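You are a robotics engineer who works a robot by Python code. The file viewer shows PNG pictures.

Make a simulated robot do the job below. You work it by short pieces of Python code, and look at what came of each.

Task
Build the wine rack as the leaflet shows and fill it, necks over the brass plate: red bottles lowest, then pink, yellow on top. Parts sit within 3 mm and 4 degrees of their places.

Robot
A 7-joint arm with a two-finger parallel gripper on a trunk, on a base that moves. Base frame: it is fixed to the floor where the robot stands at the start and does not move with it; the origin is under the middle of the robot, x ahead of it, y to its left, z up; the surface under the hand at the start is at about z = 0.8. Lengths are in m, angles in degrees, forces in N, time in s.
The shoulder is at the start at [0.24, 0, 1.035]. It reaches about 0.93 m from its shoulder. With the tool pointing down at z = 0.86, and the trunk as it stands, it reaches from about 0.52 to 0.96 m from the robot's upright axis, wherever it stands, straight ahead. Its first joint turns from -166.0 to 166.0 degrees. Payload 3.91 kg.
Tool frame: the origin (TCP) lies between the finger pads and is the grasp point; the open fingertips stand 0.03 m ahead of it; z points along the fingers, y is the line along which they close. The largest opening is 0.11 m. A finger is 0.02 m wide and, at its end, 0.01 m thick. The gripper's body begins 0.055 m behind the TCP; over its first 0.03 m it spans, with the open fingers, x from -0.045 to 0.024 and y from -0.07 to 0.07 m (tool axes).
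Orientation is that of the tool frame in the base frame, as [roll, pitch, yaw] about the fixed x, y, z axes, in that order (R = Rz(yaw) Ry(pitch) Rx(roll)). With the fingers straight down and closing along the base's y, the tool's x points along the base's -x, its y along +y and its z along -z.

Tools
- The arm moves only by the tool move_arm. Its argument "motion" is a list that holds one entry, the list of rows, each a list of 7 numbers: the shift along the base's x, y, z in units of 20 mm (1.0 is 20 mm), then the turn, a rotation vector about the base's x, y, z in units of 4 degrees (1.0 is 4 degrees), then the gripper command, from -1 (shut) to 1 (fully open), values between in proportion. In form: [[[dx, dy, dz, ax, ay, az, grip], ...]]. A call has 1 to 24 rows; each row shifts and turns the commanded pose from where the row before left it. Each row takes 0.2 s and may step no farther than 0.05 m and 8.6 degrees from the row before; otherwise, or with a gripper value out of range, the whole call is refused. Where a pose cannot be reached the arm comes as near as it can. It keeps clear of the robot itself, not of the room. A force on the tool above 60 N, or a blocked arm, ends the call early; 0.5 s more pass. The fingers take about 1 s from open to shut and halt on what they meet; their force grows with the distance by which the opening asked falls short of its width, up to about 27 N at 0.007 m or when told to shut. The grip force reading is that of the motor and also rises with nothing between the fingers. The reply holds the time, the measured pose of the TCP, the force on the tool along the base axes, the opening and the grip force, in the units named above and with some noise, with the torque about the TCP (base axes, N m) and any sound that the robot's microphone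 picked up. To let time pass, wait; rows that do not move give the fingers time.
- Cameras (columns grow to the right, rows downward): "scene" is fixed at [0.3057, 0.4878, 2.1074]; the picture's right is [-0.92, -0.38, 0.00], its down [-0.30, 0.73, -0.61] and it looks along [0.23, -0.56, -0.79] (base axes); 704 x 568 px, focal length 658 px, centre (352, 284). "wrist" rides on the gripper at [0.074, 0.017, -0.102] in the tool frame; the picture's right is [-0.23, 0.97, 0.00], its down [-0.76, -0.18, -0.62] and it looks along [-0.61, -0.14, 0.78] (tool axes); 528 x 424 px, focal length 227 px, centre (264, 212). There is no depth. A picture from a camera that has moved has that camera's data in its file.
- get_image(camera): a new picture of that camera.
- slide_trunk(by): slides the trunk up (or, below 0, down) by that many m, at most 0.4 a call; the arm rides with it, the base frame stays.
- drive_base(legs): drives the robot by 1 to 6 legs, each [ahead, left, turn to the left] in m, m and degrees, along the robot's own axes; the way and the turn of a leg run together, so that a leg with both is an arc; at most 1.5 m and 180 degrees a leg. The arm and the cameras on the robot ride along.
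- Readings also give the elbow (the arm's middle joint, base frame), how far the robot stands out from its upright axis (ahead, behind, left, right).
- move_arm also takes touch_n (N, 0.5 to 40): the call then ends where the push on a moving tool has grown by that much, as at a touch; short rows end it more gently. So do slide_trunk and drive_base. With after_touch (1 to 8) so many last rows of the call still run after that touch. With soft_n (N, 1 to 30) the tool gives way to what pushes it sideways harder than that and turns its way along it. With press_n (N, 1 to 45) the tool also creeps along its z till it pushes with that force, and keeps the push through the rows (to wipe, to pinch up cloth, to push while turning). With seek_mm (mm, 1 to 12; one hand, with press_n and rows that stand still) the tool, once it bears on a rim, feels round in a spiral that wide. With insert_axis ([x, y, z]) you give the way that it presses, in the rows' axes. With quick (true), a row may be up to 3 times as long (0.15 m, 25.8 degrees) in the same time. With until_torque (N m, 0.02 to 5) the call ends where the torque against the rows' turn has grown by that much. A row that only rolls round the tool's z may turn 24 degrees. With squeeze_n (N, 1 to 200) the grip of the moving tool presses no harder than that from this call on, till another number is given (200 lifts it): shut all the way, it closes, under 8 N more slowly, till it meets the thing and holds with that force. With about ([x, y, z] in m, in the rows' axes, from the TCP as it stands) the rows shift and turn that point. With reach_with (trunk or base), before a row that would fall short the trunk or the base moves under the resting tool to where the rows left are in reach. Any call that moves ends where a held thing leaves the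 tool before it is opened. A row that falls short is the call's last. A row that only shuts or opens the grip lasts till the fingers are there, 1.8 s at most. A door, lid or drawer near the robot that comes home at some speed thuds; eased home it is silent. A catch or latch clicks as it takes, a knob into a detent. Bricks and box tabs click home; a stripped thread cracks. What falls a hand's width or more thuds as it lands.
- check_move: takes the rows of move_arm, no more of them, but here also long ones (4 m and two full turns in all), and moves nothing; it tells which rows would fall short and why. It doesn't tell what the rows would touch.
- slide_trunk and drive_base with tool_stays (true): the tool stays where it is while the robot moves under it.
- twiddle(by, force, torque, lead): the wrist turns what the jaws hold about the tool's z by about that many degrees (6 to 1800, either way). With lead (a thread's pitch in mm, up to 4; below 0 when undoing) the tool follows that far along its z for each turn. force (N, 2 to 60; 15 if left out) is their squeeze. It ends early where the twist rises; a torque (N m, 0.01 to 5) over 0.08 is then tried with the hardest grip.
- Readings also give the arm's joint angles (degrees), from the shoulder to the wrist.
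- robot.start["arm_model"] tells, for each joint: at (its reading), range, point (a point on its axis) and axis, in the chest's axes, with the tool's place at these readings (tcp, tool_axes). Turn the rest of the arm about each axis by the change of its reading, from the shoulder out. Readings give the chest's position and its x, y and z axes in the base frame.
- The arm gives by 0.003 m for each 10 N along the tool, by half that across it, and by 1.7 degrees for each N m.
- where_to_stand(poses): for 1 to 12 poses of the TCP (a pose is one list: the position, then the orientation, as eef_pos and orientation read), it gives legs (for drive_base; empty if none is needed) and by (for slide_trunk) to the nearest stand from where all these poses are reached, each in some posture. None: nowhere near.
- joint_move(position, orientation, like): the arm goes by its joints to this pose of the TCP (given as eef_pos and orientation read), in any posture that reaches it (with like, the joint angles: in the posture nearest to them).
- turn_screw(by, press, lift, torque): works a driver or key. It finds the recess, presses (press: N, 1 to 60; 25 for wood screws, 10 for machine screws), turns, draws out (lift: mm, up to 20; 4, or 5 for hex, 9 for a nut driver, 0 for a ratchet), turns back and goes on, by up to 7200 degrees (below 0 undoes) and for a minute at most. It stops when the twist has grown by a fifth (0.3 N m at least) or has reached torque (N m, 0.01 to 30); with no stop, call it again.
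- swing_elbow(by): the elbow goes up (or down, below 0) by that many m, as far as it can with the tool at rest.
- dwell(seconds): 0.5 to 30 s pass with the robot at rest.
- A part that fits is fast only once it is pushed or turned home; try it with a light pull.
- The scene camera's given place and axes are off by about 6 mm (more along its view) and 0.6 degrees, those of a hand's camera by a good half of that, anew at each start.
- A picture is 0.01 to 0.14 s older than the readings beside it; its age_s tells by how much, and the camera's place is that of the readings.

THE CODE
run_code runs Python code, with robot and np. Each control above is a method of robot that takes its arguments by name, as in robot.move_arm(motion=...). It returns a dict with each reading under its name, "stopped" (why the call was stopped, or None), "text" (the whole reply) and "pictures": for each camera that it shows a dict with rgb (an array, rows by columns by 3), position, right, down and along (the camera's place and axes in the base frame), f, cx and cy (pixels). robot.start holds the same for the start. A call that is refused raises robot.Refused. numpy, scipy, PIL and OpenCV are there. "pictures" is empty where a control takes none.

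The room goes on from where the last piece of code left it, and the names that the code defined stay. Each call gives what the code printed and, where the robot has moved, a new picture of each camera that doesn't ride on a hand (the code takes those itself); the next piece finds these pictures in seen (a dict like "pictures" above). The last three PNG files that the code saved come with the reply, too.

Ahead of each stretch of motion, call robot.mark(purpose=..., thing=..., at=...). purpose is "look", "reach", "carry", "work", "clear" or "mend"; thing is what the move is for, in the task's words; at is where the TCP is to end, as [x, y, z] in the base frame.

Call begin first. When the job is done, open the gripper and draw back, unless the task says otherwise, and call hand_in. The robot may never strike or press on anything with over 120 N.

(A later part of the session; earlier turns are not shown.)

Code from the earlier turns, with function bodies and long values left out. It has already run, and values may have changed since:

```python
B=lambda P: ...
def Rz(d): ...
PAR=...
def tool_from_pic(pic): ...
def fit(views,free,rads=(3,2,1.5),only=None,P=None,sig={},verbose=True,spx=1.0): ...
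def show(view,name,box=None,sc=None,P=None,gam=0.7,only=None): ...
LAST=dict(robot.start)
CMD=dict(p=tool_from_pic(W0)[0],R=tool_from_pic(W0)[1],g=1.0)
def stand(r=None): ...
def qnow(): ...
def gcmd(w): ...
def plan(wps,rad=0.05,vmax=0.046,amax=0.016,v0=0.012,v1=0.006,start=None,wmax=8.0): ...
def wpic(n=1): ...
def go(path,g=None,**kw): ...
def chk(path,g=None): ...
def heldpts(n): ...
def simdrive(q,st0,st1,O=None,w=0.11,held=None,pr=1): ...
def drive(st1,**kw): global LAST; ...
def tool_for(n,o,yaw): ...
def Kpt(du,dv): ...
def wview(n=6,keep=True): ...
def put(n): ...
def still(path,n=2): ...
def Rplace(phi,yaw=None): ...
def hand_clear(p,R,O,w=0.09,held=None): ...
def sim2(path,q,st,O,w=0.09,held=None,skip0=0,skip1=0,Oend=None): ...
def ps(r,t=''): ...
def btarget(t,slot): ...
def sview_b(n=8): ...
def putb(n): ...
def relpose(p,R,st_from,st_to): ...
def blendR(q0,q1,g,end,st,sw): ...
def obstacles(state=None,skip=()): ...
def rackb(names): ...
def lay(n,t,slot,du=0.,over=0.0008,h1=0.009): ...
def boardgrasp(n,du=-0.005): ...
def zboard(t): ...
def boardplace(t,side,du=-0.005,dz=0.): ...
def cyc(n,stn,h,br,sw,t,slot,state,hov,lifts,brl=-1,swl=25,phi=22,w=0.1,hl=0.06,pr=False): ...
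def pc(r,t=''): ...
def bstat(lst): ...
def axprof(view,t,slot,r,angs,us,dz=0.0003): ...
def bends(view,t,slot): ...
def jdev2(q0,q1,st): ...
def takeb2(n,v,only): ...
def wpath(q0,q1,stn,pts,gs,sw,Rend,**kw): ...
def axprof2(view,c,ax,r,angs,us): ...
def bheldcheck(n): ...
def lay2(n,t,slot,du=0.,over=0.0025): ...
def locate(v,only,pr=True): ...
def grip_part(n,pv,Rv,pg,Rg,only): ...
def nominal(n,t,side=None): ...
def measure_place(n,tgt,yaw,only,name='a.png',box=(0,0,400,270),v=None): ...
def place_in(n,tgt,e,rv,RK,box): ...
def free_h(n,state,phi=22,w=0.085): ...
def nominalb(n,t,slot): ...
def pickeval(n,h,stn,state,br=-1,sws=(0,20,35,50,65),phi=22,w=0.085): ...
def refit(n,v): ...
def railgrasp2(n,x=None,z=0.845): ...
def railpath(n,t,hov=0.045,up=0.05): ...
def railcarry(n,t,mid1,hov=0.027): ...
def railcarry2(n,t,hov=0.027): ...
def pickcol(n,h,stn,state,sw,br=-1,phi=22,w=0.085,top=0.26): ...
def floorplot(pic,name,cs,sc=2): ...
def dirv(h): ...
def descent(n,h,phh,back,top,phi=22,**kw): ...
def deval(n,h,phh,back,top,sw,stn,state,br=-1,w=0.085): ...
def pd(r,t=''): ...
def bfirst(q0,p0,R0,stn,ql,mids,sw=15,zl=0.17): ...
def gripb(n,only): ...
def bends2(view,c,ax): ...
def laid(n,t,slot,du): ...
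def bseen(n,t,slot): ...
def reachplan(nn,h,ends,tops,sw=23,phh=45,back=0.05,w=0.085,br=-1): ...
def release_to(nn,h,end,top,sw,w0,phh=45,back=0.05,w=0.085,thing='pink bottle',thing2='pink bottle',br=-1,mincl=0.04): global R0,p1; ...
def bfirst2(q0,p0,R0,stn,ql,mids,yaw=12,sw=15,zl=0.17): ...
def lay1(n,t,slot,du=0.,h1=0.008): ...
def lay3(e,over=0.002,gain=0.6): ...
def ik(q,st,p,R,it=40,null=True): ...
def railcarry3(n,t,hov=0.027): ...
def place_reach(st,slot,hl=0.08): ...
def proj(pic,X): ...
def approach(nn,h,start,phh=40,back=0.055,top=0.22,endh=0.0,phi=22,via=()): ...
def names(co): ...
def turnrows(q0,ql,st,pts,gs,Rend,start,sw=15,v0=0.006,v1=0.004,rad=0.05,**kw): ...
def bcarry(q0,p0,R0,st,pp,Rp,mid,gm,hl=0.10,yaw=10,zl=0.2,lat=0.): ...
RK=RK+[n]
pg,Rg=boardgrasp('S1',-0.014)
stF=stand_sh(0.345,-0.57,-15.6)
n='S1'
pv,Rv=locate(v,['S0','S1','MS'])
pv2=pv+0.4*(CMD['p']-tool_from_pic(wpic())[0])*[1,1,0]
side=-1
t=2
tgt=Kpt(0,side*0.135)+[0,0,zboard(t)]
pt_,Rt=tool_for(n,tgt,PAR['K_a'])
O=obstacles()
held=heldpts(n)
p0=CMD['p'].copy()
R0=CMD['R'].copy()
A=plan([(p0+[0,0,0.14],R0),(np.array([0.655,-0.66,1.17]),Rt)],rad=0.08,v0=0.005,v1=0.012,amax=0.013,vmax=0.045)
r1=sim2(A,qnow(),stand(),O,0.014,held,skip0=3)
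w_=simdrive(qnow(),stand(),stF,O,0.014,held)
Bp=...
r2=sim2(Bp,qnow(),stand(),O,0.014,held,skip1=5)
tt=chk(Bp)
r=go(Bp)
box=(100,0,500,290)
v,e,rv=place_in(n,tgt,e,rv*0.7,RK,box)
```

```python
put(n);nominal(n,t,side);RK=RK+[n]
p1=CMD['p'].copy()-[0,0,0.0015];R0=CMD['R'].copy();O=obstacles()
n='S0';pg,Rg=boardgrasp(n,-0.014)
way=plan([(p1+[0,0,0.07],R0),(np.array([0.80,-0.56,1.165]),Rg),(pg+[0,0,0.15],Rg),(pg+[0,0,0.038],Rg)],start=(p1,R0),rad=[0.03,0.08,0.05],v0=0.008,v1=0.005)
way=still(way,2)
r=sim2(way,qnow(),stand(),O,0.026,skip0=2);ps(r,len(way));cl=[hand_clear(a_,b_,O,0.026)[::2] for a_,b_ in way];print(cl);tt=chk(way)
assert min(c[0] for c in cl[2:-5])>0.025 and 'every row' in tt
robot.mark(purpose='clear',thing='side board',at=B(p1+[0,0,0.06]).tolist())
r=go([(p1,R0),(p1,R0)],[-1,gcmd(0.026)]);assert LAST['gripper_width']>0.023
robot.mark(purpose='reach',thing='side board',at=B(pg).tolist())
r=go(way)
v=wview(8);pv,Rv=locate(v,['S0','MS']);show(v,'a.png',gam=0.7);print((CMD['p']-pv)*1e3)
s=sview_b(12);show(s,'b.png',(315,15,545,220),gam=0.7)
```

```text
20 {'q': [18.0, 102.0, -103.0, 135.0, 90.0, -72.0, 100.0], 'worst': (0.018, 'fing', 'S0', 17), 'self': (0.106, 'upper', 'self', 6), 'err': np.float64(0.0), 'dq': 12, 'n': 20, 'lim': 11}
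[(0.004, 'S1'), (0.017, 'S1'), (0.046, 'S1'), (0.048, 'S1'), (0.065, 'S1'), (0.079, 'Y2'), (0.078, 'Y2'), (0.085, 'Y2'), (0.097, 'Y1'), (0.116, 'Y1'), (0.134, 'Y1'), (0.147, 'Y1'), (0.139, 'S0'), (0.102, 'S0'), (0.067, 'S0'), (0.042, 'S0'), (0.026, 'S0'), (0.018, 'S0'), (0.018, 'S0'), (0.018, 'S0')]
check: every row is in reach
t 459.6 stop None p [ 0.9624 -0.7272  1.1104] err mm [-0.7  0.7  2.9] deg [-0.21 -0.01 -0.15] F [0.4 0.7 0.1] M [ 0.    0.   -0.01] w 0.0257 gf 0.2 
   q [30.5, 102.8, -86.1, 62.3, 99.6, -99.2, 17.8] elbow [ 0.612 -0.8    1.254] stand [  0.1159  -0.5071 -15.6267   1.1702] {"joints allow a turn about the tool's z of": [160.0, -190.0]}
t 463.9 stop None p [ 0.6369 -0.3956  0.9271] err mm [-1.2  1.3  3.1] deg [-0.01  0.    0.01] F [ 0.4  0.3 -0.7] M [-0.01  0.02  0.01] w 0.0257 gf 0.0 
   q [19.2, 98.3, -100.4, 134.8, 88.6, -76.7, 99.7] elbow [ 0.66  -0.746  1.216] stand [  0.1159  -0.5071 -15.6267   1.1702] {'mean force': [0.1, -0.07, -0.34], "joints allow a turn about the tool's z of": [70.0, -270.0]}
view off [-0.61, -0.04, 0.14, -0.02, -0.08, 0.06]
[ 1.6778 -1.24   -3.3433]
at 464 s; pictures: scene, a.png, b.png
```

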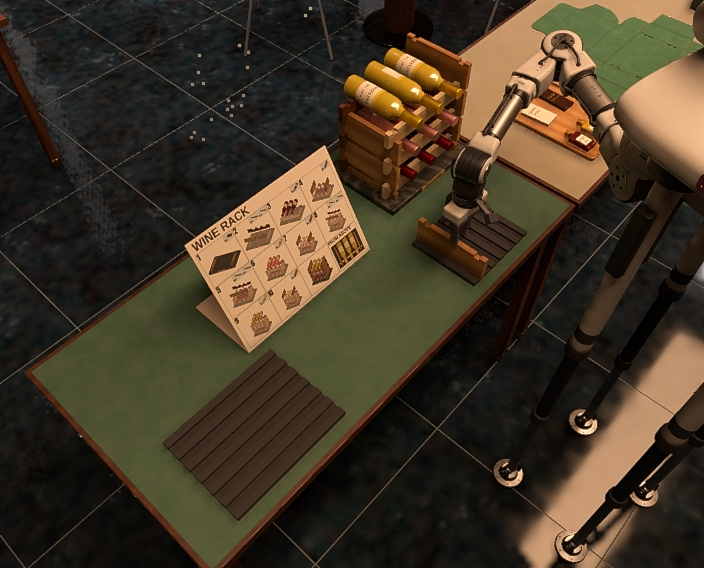

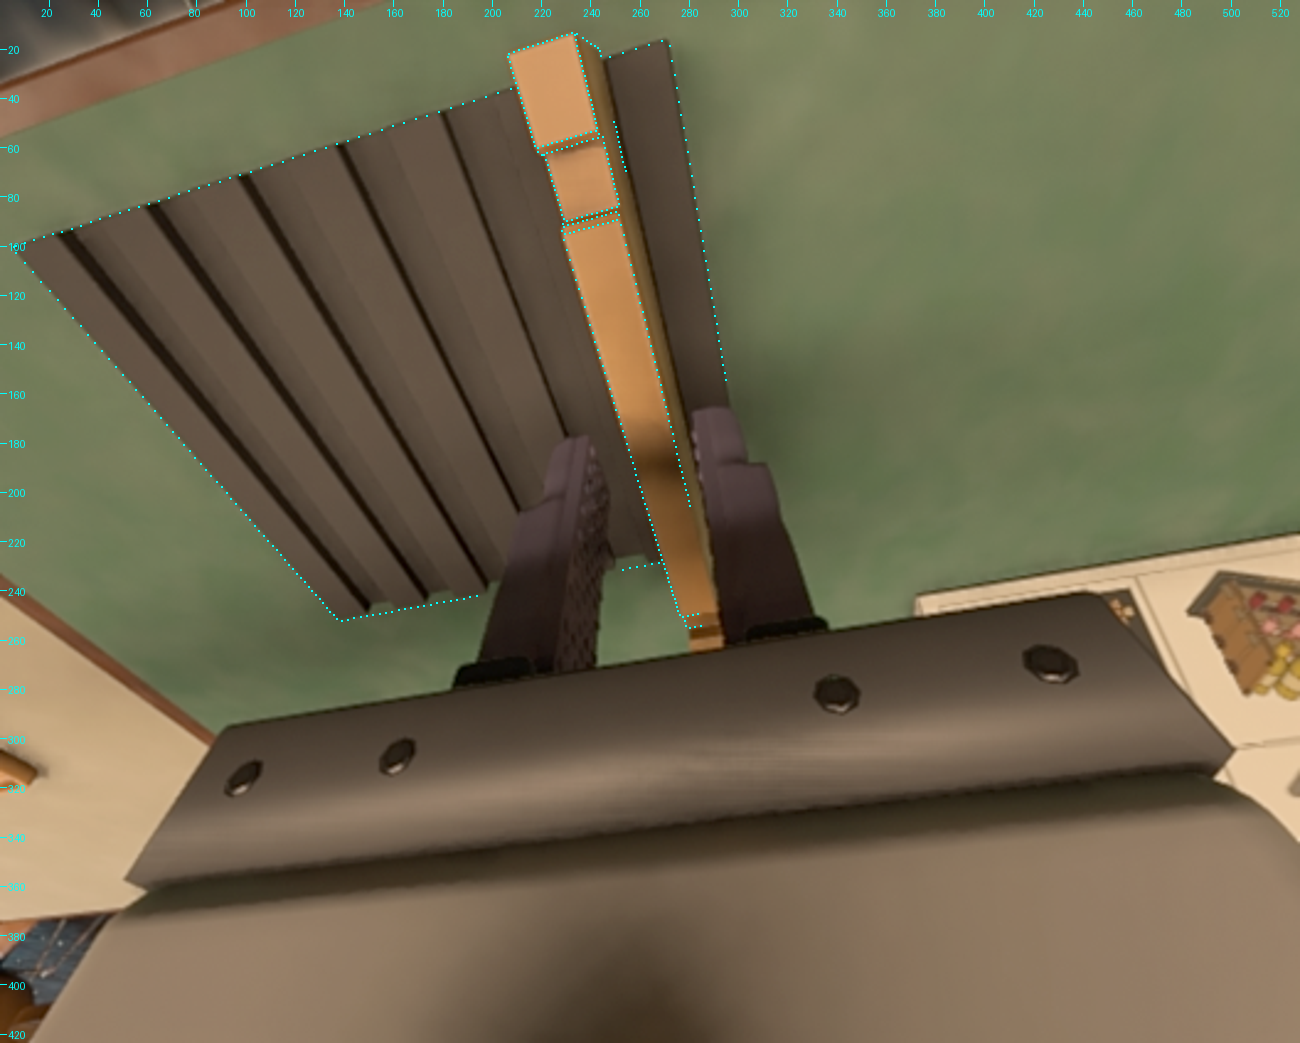

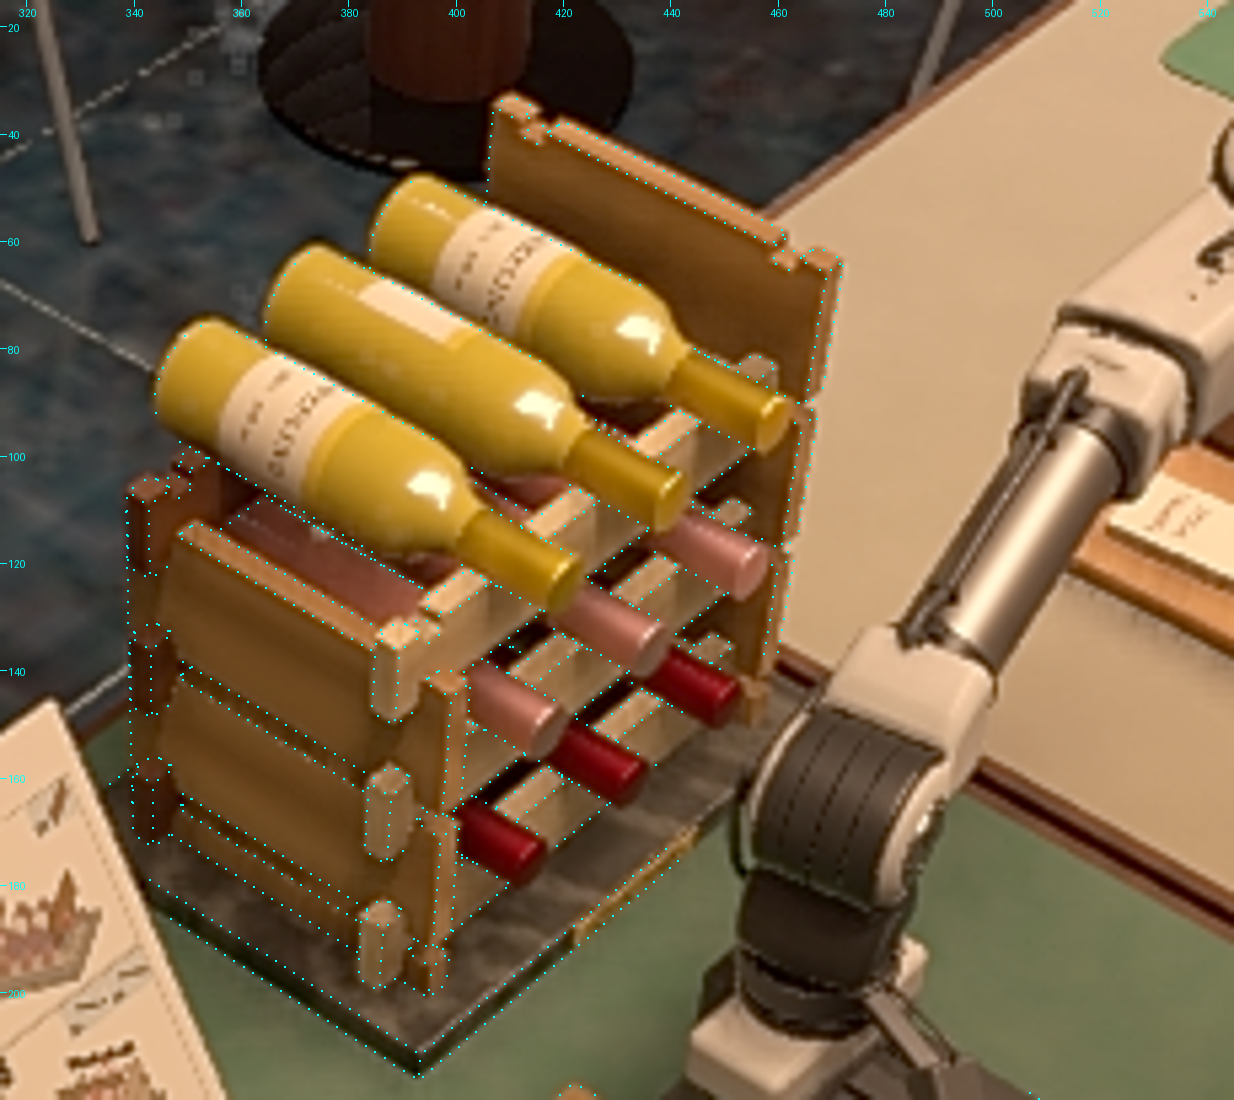

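```python
pv2=pv+0.4*(CMD['p']-tool_from_pic(wpic())[0])*[1,1,0]
v=grip_part(n,pv2,Rv,pg,Rg,['MS']);show(v,'a.png',(100,0,460,290),gam=0.7)
side=1;t=2
tgt=Kpt(0,side*0.135)+[0,0,zboard(t)];pt_,Rt=tool_for(n,tgt,PAR['K_a']);O=obstacles();held=heldpts(n)
p0=CMD['p'].copy();R0=CMD['R'].copy()
A=plan([(p0+[0,0,0.15],R0),(np.array([0.735,-0.44,1.172]),Rt),(pt_+[0,0.002,0.06],Rt),(pt_+[0,0,0.025],Rt)],rad=[0.06,0.06,0.03],v0=0.005,v1=0.003,amax=0.013,vmax=0.045)
A=still(A,2)
r=sim2(A,qnow(),stand(),O,0.014,held,skip0=4,skip1=5);ps(r,len(A));cl=[hand_clear(a_,b_,O,0.014,held)[::2] for a_,b_ in A];print(cl);tt=chk(A)
```

```text
t 465.0 stop None p [ 0.6385 -0.3962  0.8864] err mm [-0.7  1.4  3.7] deg [-0.07 -0.19  0.07] F [-0.9  0.2  0.3] M [ 0.02  0.01 -0.01] w 0.0257 gf 0.1 
   q [18.0, 95.4, -106.6, 133.3, 82.3, -74.2, 100.3] elbow [ 0.663 -0.74   1.192] stand [  0.1159  -0.5071 -15.6267   1.1702] {"joints allow a turn about the tool's z of": [70.0, -270.0]}
off grasp [0.4 0.6 0.4]
t 465.7 stop None p [ 0.6385 -0.3962  0.8863] err mm [-0.7  1.3  3.6] deg [-0.09 -0.19  0.06] F [ 0.8 -0.2 -0.6] M [ 0.01 -0.04 -0.05] w 0.0136 gf 27.7 
   q [18.0, 95.4, -106.6, 133.3, 82.3, -74.3, 100.3] elbow [ 0.663 -0.74   1.192] stand [  0.1159  -0.5071 -15.6267   1.1702] {'mean force': [-0.11, 0.04, 0.24], "joints allow a turn about the tool's z of": [70.0, -270.0]}
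in hand [-0.0134 -0.0005  0.0803]
   hand [-0.0141, -0.0002, 0.0802, -0.023] view [0.0, -0.0, -0.1]
19 {'q': [6.0, 105.0, -86.0, 63.0, 102.0, -101.0, 43.0], 'worst': (0.035, 'held', 'Y1', 13), 'self': (0.115, 'upper', 'self', 7), 'err': np.float64(0.0), 'dq': 10, 'n': 19, 'lim': 12}
[(0.009, 'table'), (0.031, 'table'), (0.065, 'table'), (0.109, 'table'), (0.112, 'S2'), (0.092, 'S2'), (0.068, 'S2'), (0.057, 'L2'), (0.044, 'L2'), (0.045, 'L2'), (0.042, 'Y1'), (0.04, 'Y1'), (0.038, 'Y1'), (0.035, 'Y1'), (0.026, 'Y1'), (0.014, 'L2'), (0.008, 'L2'), (0.008, 'L2'), (0.008, 'L2')]
check: every row is in reach
at 466 s; pictures: scene, a.png
```

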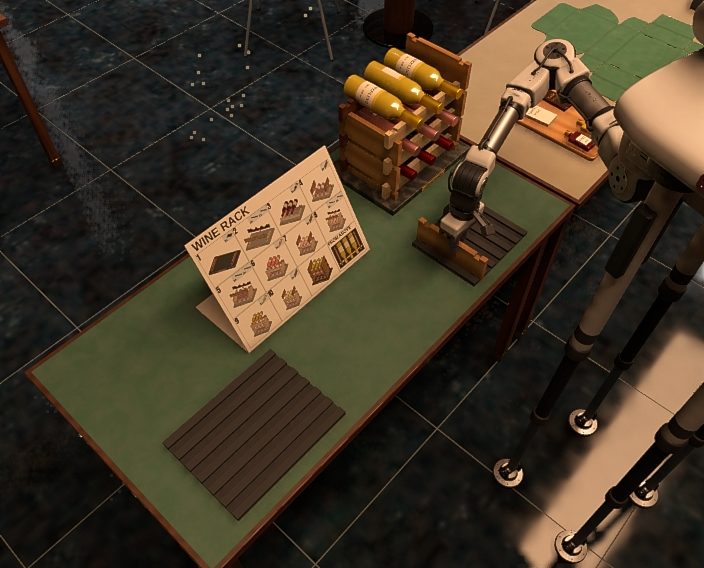

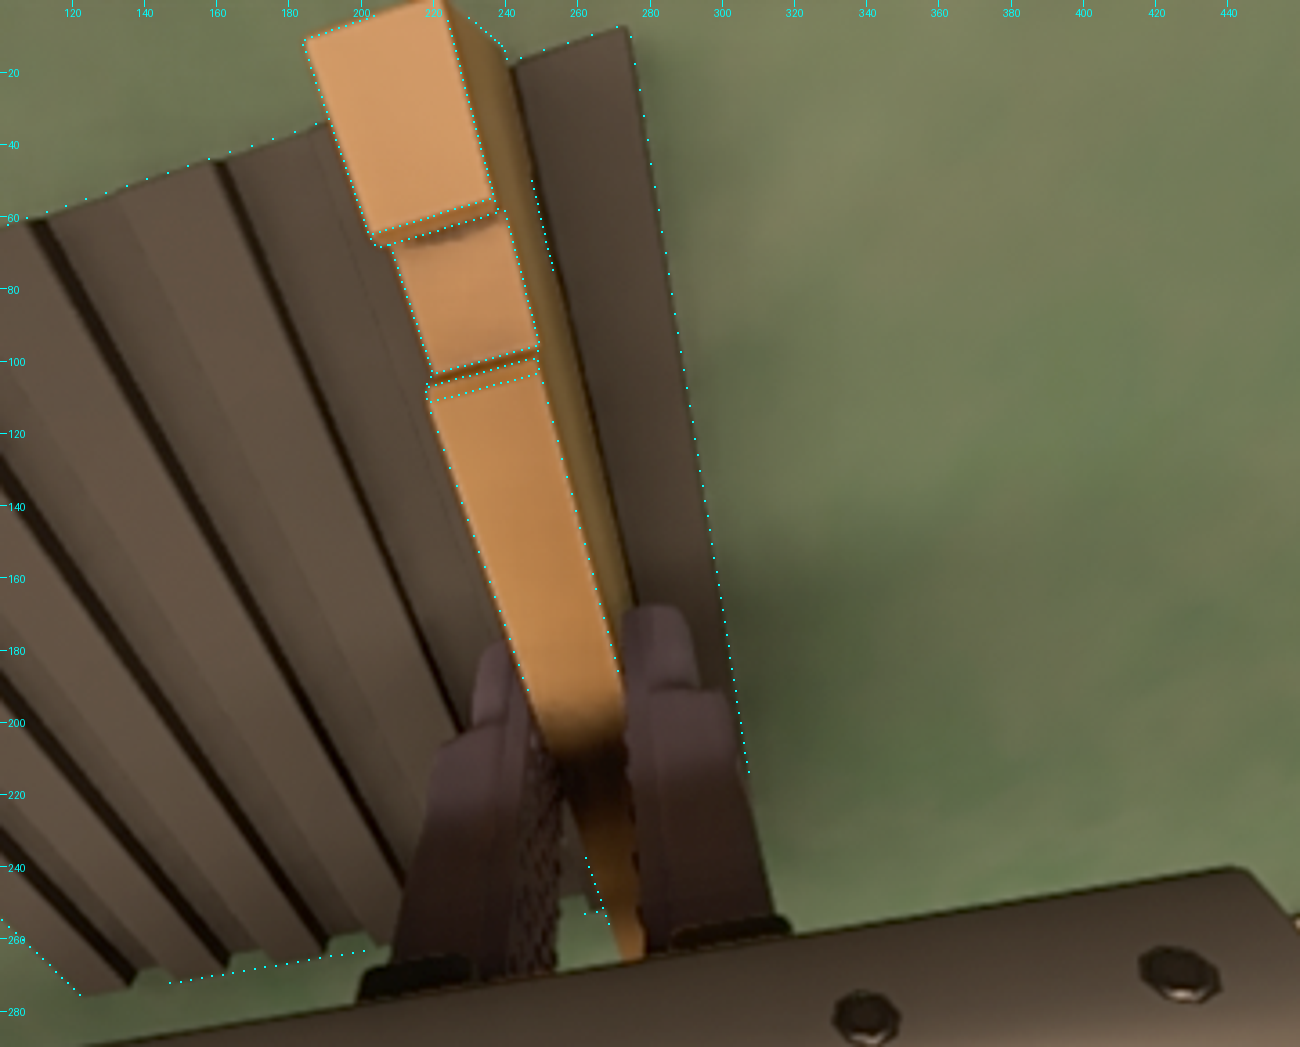

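```python
robot.mark(purpose='carry',thing='side board',at=B(pt_).tolist())
r=go(A);assert r['stopped'] is None
box=(0,0,400,290)
v,e,rv=measure_place(n,tgt,PAR['K_a'],RK,box=box)
```

```text
t 469.6 stop None p [ 0.9617 -0.4552  1.1378] err mm [-3.1  1.   3.6] deg [-0.03  0.05 -0.05] F [-0.6 -0.3 -1.8] M [0.   0.02 0.02] w 0.0135 gf 26.6 
   q [6.3, 105.5, -85.7, 62.9, 102.0, -100.7, 43.0] elbow [ 0.677 -0.67   1.27 ] stand [  0.116   -0.5071 -15.6267   1.1702] {'mean force': [-0.17, -0.09, -1.22], "joints allow a turn about the tool's z of": [130.0, -210.0]}
S0 off mm [-3.1  0.9 28.5] deg [-0.03  0.05 -0.02]
   hand [-0.0141, -0.0002, 0.0802, -0.0498] seen off mm [-3.1  1.3 26.5] deg [-0.02  0.08  0.05]
at 470 s; pictures: scene, a.png
```

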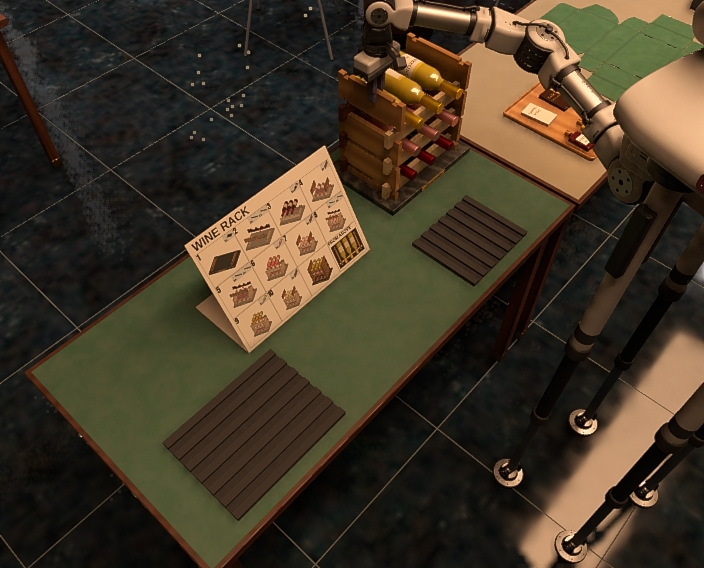

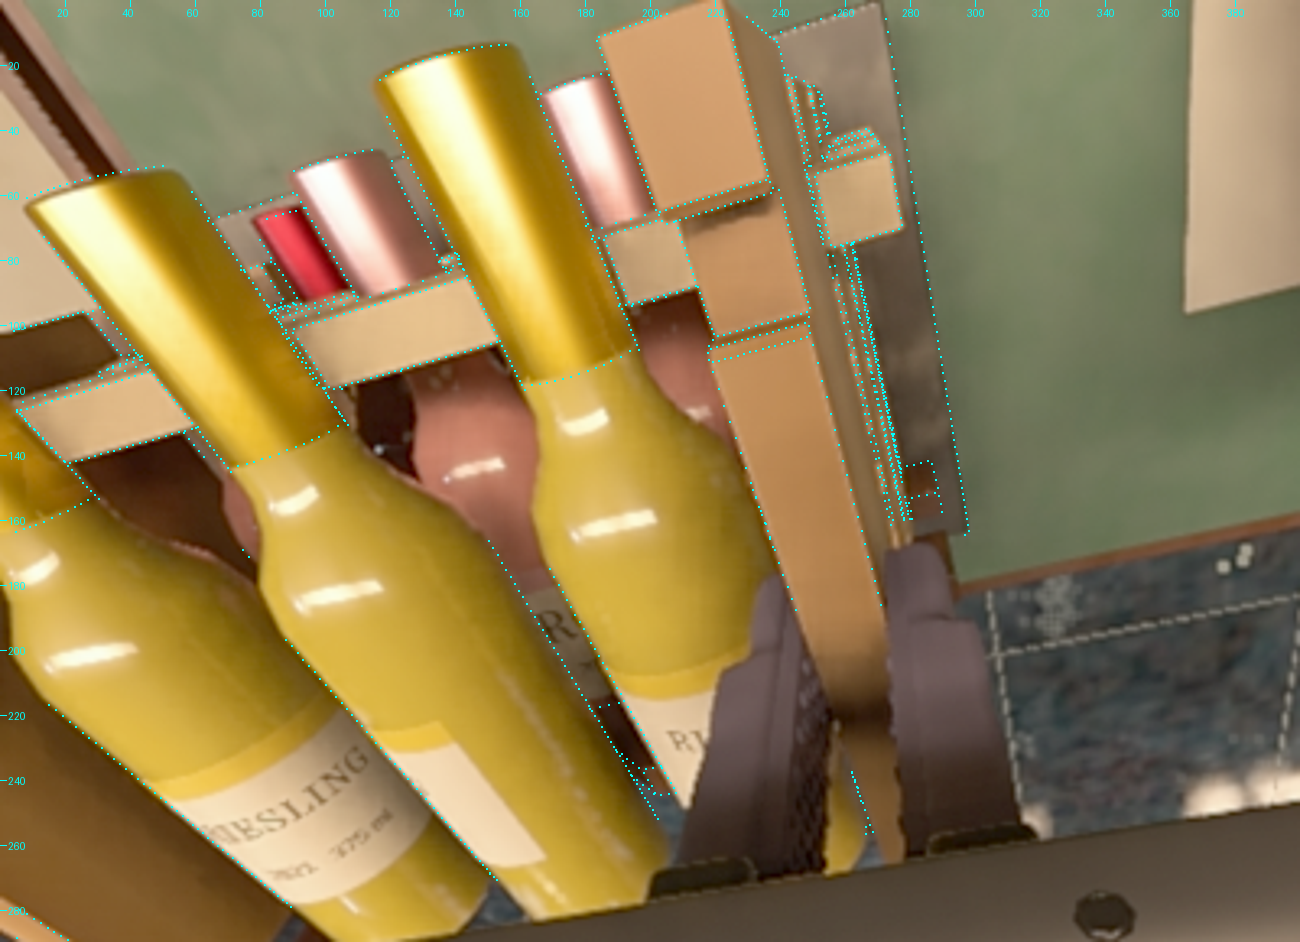

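```python
e[:2]*=0.75
v,e,rv=place_in(n,tgt,e,rv*0.7,RK,box)
```

```text
t 470.3 stop None p [ 0.9665 -0.4549  1.1292] err mm [-0.7  2.2  2.3] deg [-0.07  0.05 -0.  ] F [-0.  -0.5 -1.8] M [ 0.02  0.02 -0.03] w 0.0135 gf 26.6 
   q [6.1, 104.8, -86.0, 62.4, 101.4, -100.2, 42.6] elbow [ 0.683 -0.666  1.263] stand [  0.1161  -0.5071 -15.6267   1.1702] {"joints allow a turn about the tool's z of": [130.0, -210.0]}
S0 off mm [ 1.7  1.2 19.9] deg [-0.06  0.    0.03]
   hand [-0.0141, -0.0002, 0.0802, -0.066] seen off mm [ 0.2  0.6 19.5] deg [-0.07  0.04  0.09]
t 472.5 stop None p [ 0.9644 -0.4552  1.1086] err mm [-2.3  2.6  4.7] deg [-0.05  0.04 -0.  ] F [0.6 0.  3.6] M [0.03 0.05 0.  ] w 0.0135 gf 27.1 
   q [6.7, 103.0, -86.3, 64.0, 100.2, -98.9, 43.3] elbow [ 0.684 -0.671  1.251] stand [  0.1156  -0.5071 -15.6267   1.1704] {"joints allow a turn about the tool's z of": [130.0, -210.0]}
S0 off mm [-0.3  1.  -0.6] deg [ 0.03 -0.03 -0.04]
   hand [-0.0141, -0.0002, 0.0801, -0.054] seen off mm [ 0.4  0.1 -0.4] deg [-0.01 -0.    0.01]
at 473 s; pictures: scene, a.png, b.png
```

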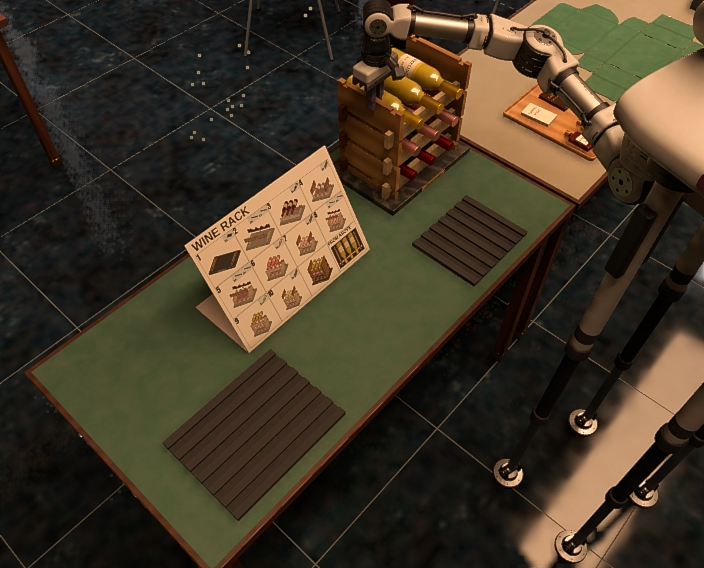

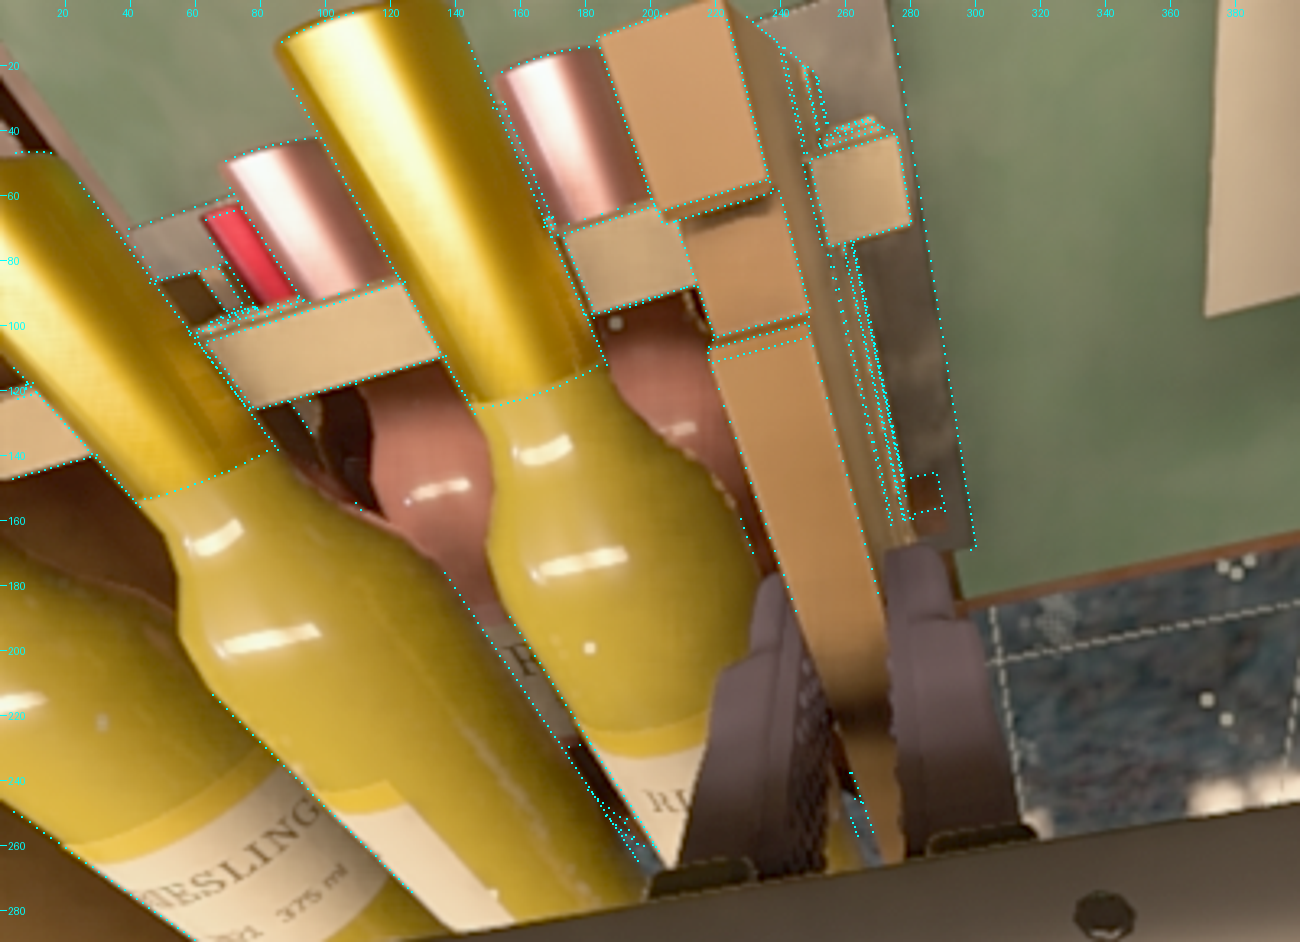

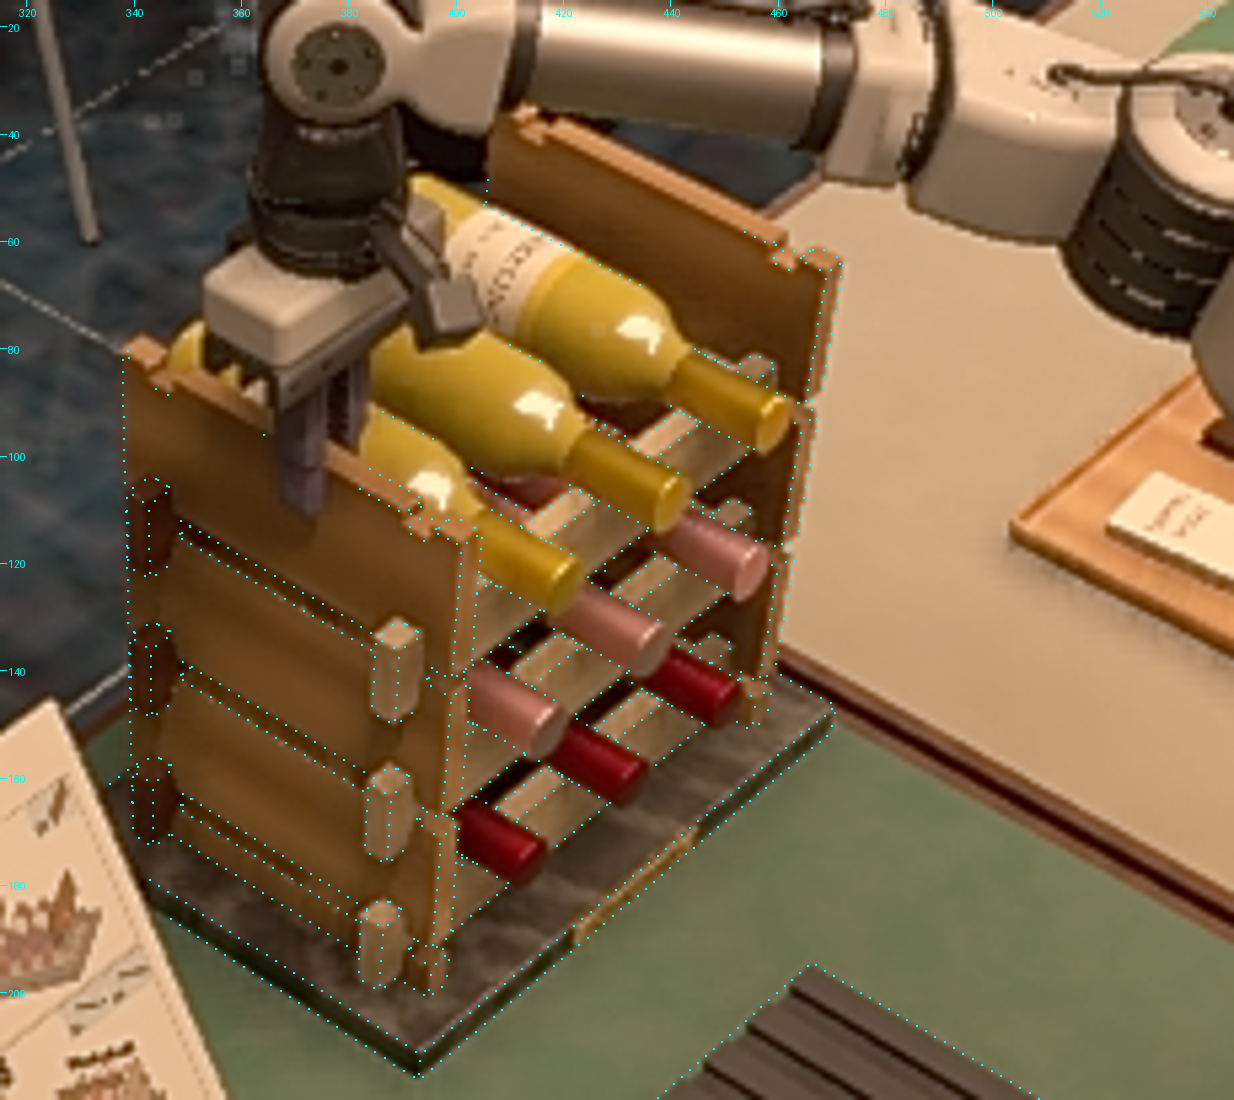

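```python
put(n);nominal(n,t,side);RK=RK+[n]
p1=CMD['p'].copy();R0=CMD['R'].copy();O=obstacles()
pe=np.array([0.71,-0.57,1.17]);Re=Rplace(12)
way=still(plan([(p1+[0,0,0.072],R0),(pe,Re)],rad=0.03,v0=0.008,v1=0.006),1)
r=sim2(way,qnow(),stand(),O,0.11,skip0=3);ps(r,len(way));print([hand_clear(a_,b_,O,0.11)[::2] for a_,b_ in way]);tt=chk(way);assert 'every row' in tt
robot.mark(purpose='clear',thing='side board',at=B(pe).tolist())
r=go([(p1,R0)],gcmd(0.028));assert LAST['gripper_width']>0.024
r=go(way,[gcmd(0.028)]*4+[1.]*(len(way)-4))
v=wview(10);locate(v,RK);show(v,'a.png',gam=0.7)
s=sview_b(16);show(s,'b.png',(315,15,545,220),gam=0.7)
for nn,tr,sl in(('R1',0,1),('R2',0,0),('R3',0,-1),('P3',1,1),('P2',1,0),('P1',1,-1),('Y1',2,1),('Y2',2,0),('Y3',2,-1)): print(tr,sl,'neck tip',(bends2(s,btarget(tr,sl)+[0,0,0.0003],Rz(PAR['K_a'])@[1,0,0])-0.9).round(1)[0])
```

```text
12 {'q': [53.0, 106.0, -62.0, 128.0, 109.0, -96.0, 65.0], 'worst': (0.045, 'fing', 'S0', 4), 'self': (0.092, 'upper', 'self', 10), 'err': np.float64(0.0), 'dq': 15, 'n': 12, 'lim': 12}
[(0.011, 'Y1'), (0.037, 'Y1'), (0.059, 'S0'), (0.049, 'S0'), (0.045, 'S0'), (0.058, 'S0'), (0.088, 'S0'), (0.117, 'S0'), (0.139, 'Y1'), (0.151, 'Y1'), (0.157, 'Y1'), (0.157, 'Y1')]
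check: every row is in reach
t 474.5 stop None p [ 0.9666 -0.4576  1.1144] err mm [-0.2  0.1 10.5] deg [-0.13  0.08 -0.  ] F [ 0.3 -0.1  0.1] M [-0.01 -0.01  0.  ] w 0.0281 gf 0.0 
   q [6.6, 103.3, -86.0, 63.6, 100.2, -99.4, 43.0] elbow [ 0.682 -0.67   1.255] stand [  0.1159  -0.5071 -15.6267   1.1702] {'mean force': [0.08, -0.2, 0.0], "joints allow a turn about the tool's z of": [130.0, -210.0]}
t 477.9 stop None p [ 0.7104 -0.5684  1.1725] err mm [0.4 1.6 2.5] deg [ 0.01 -0.   -0.1 ] F [-0.   0.3 -0.2] M [ 0.03 -0.01  0.  ] w 0.1096 gf 0.0 
   q [52.3, 105.4, -61.2, 127.6, 109.2, -97.0, 65.4] elbow [ 0.504 -0.877  1.281] stand [  0.1159  -0.5071 -15.6267   1.1701] {"joints allow a turn about the tool's z of": [110.0, -240.0]}
view off [0.09, -0.33, -1.05, -0.02, -0.01, 0.02]
0 1 neck tip -114.5
0 0 neck tip -115.7
0 -1 neck tip -123.7
1 1 neck tip -116.9
1 0 neck tip -117.9
1 -1 neck tip -117.9
2 1 neck tip -117.5
2 0 neck tip -118.1
2 -1 neck tip -116.9
at 478 s; pictures: scene, a.png, b.png
```

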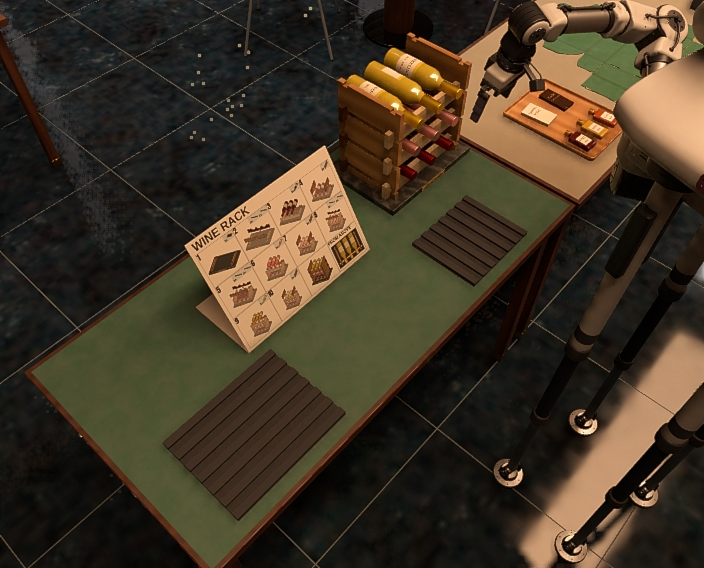

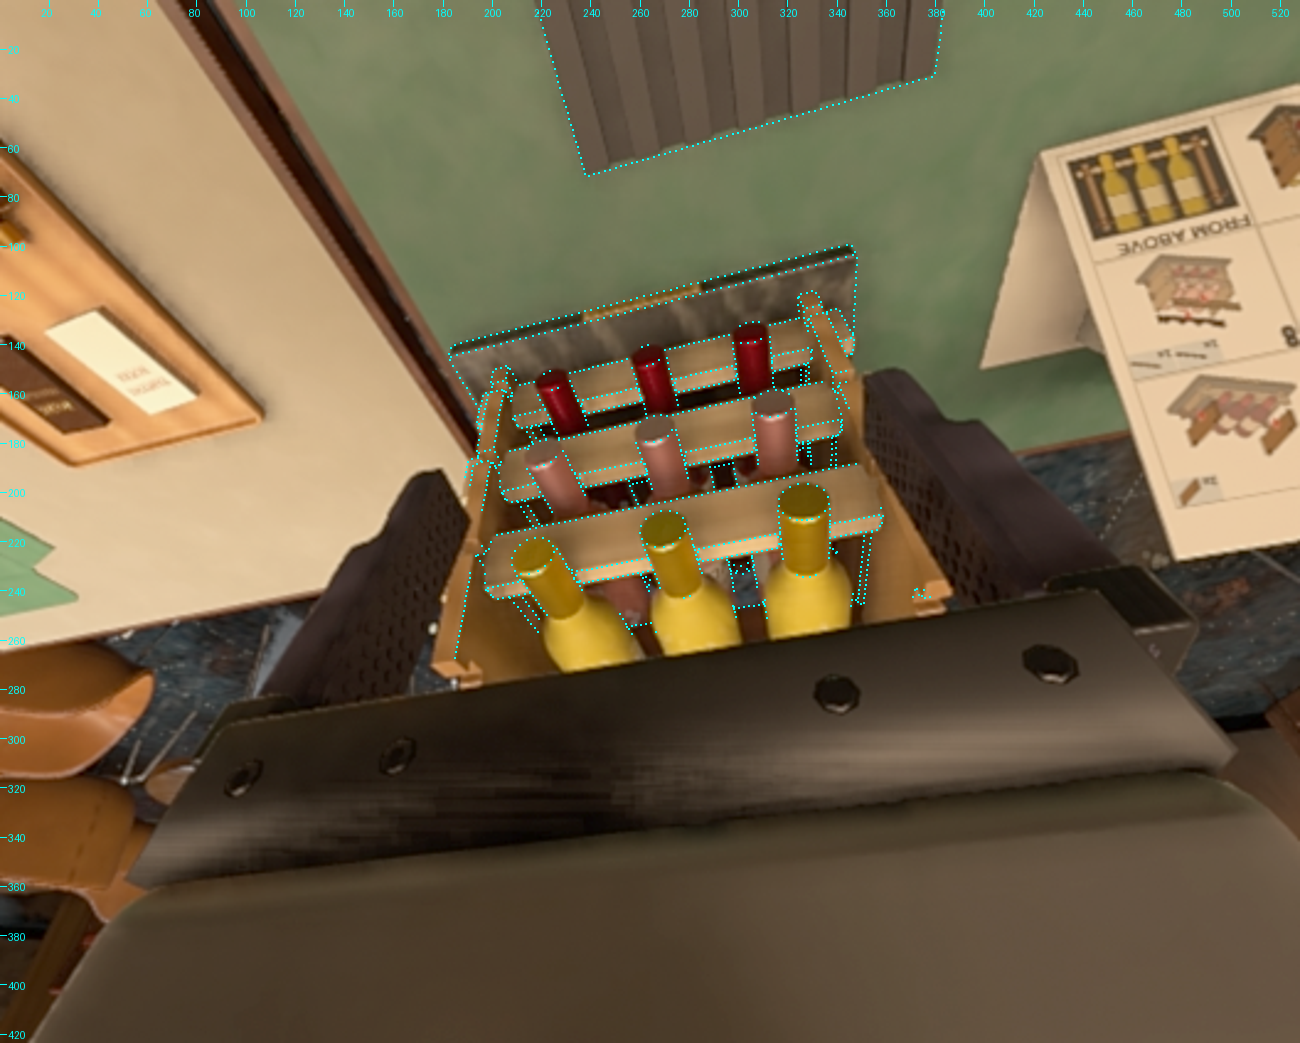

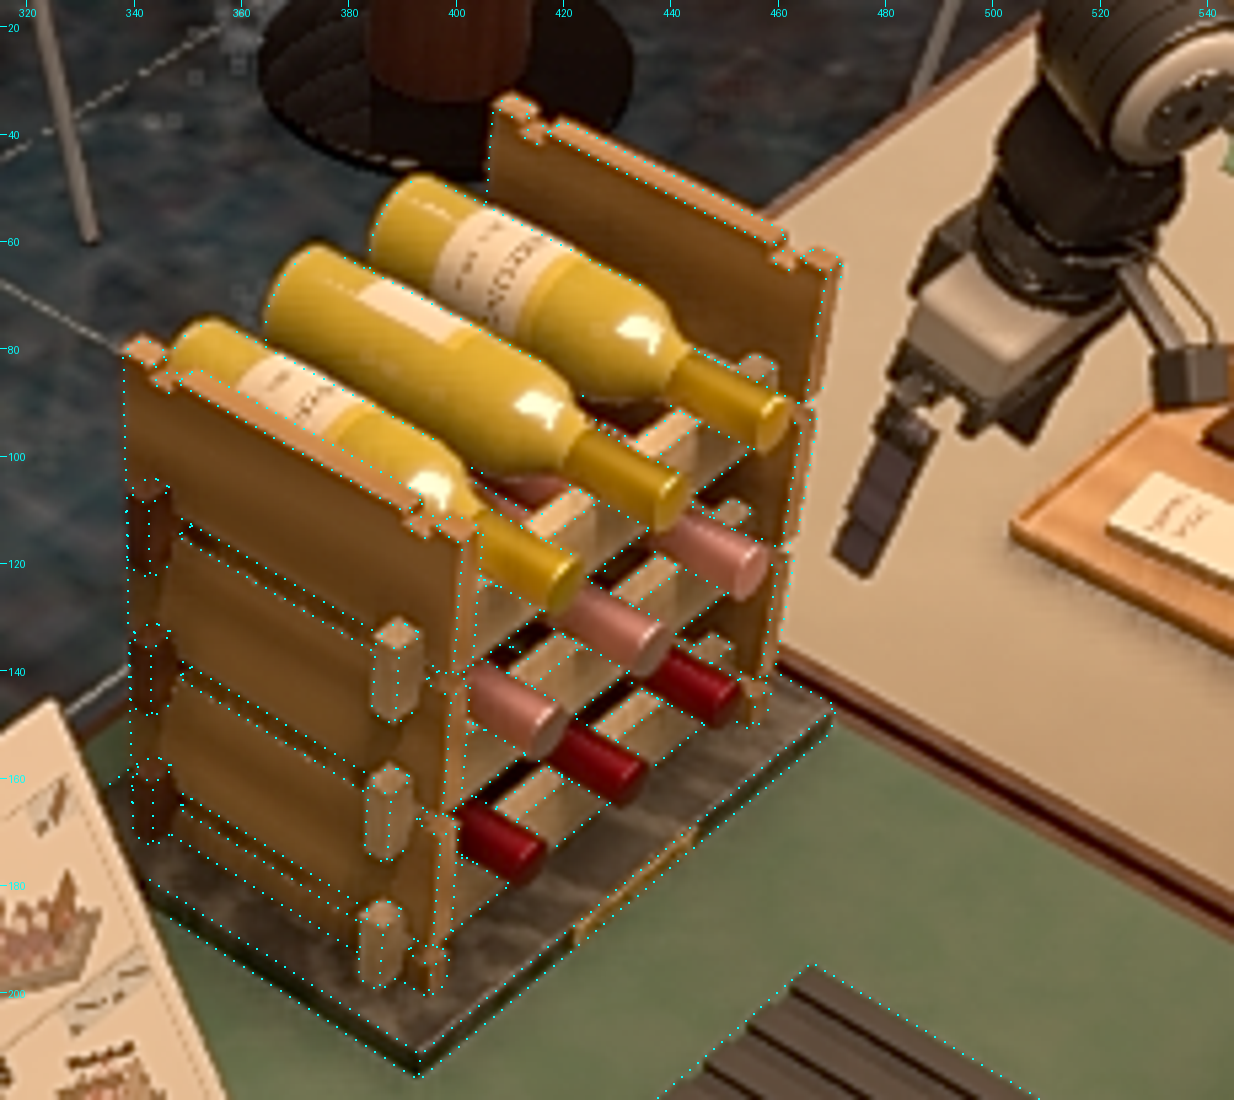

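```python
v['rs']=1.5
nom={}
for nn in ['D0','L0','D1','L1','D2','L2','S5','S4','S3','S2','S1','S0']:
    k='k'+nn;Q=dict(PAR);fr=[k+'_u',k+'_v',k+'_z',k+'_a']
    try:
        fit([v,s],fr,only=[nn],P=Q,rads=(2,1.5,1),sig={k+'_u':0.003,k+'_v':0.003,k+'_z':0.003,k+'_a':1.5},verbose=False)
        print(nn,[round((Q[x]-PAR[x])*(1e3 if i<3 else 1),1) for i,x in enumerate(fr)])
    except Exception as ex_: print(nn,'err',ex_)
for nn in ['R1','R2','R3','P1','P2','P3','Y1','Y2','Y3']:
    k='k'+nn;Q=dict(PAR);fr=[k+'_u']
    fit([v,s],fr,only=[nn],P=Q,rads=(2,1.5,1),sig={k+'_u':0.004},verbose=False)
    u0=PAR['K_u']-np.sin(np.radians(PAR['K_a']))*(PAR[k+'_v']-PAR['K_v'])
    print(nn,'slot',round((PAR[k+'_v']-PAR['K_v'])/0.08),'lengthwise mm',round((Q[k+'_u']-u0)*1e3,1))
show(v,'a.png',(175,90,395,280),gam=0.6)
```

```text
D0 [np.float64(0.0), np.float64(0.0), np.float64(-0.0), 0.0]
L0 [np.float64(0.4), np.float64(-0.4), np.float64(-0.2), 0.0]
D1 [np.float64(0.2), np.float64(0.3), np.float64(-0.1), -0.2]
L1 [np.float64(0.3), np.float64(-0.4), np.float64(-0.3), -0.1]
D2 [np.float64(0.4), np.float64(-0.4), np.float64(0.3), -0.0]
L2 [np.float64(0.6), np.float64(-0.3), np.float64(-0.0), -0.2]
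S5 [np.float64(1.0), np.float64(0.3), np.float64(-0.2), 0.0]
S4 [np.float64(0.5), np.float64(-0.2), np.float64(0.3), -0.1]
S3 [np.float64(0.6), np.float64(-0.1), np.float64(-0.4), 0.1]
S2 [np.float64(0.9), np.float64(-0.9), np.float64(0.6), -0.3]
S1 [np.float64(0.8), np.float64(-0.4), np.float64(0.8), -0.0]
S0 [np.float64(1.2), np.float64(0.1), np.float64(0.8), -0.1]
R1 slot 0 lengthwise mm -0.3
R2 slot 1 lengthwise mm 1.4
R3 slot -1 lengthwise mm 0.9
P1 slot -1 lengthwise mm -1.6
P2 slot 0 lengthwise mm -1.4
P3 slot 1 lengthwise mm -0.6
Y1 slot 1 lengthwise mm -1.6
Y2 slot 0 lengthwise mm -0.7
Y3 slot -1 lengthwise mm 0.7
at 478 s; pictures: a.png
```

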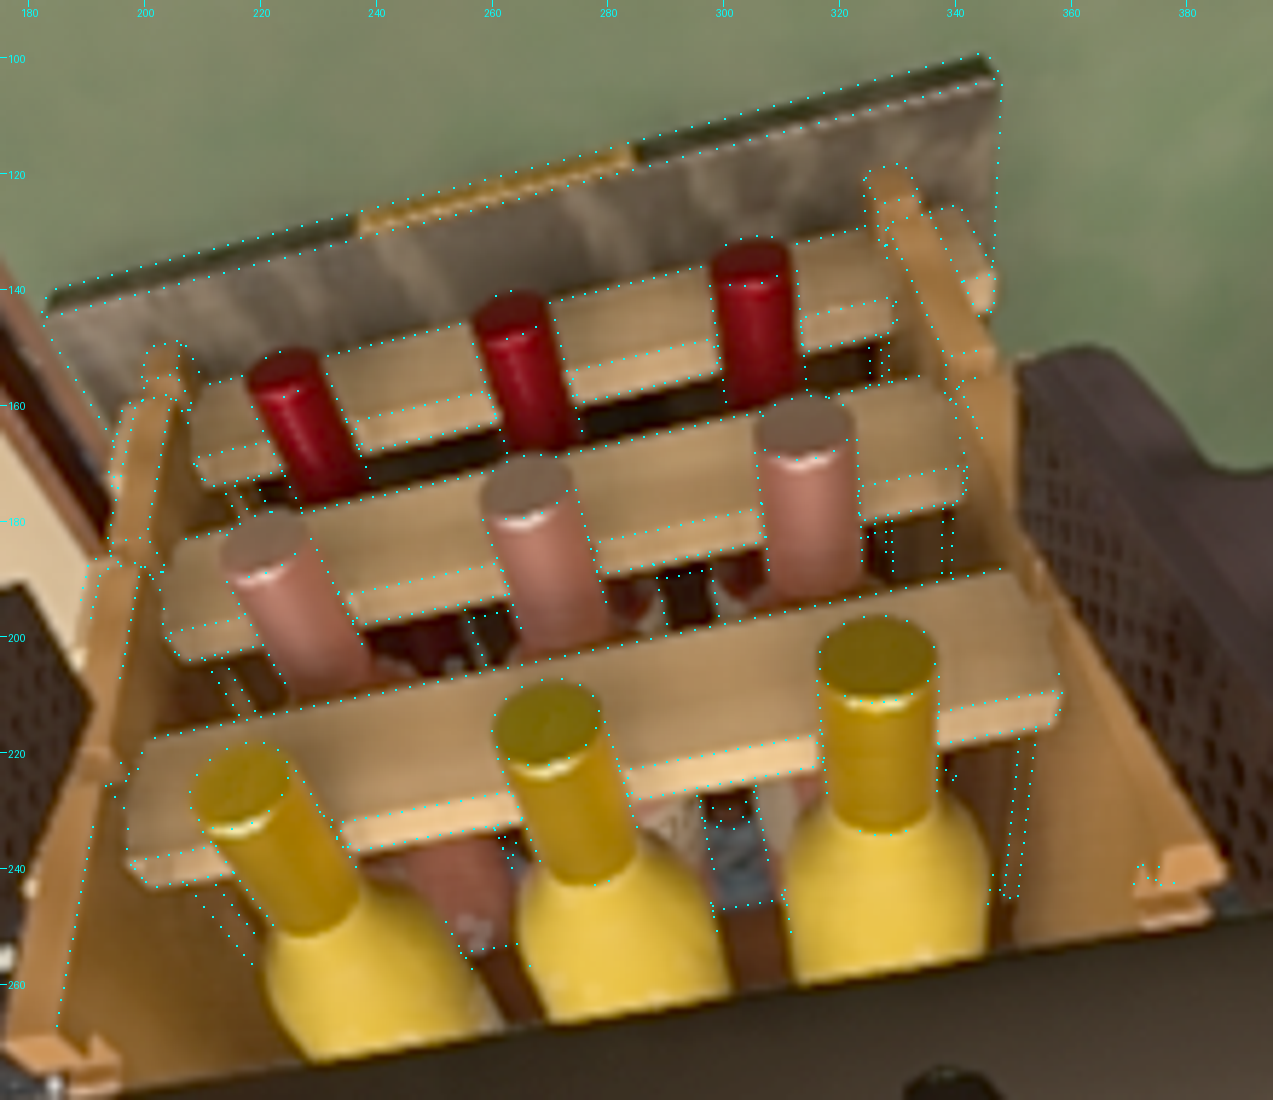

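Request:
hand_in()

```text
Handed in.
```

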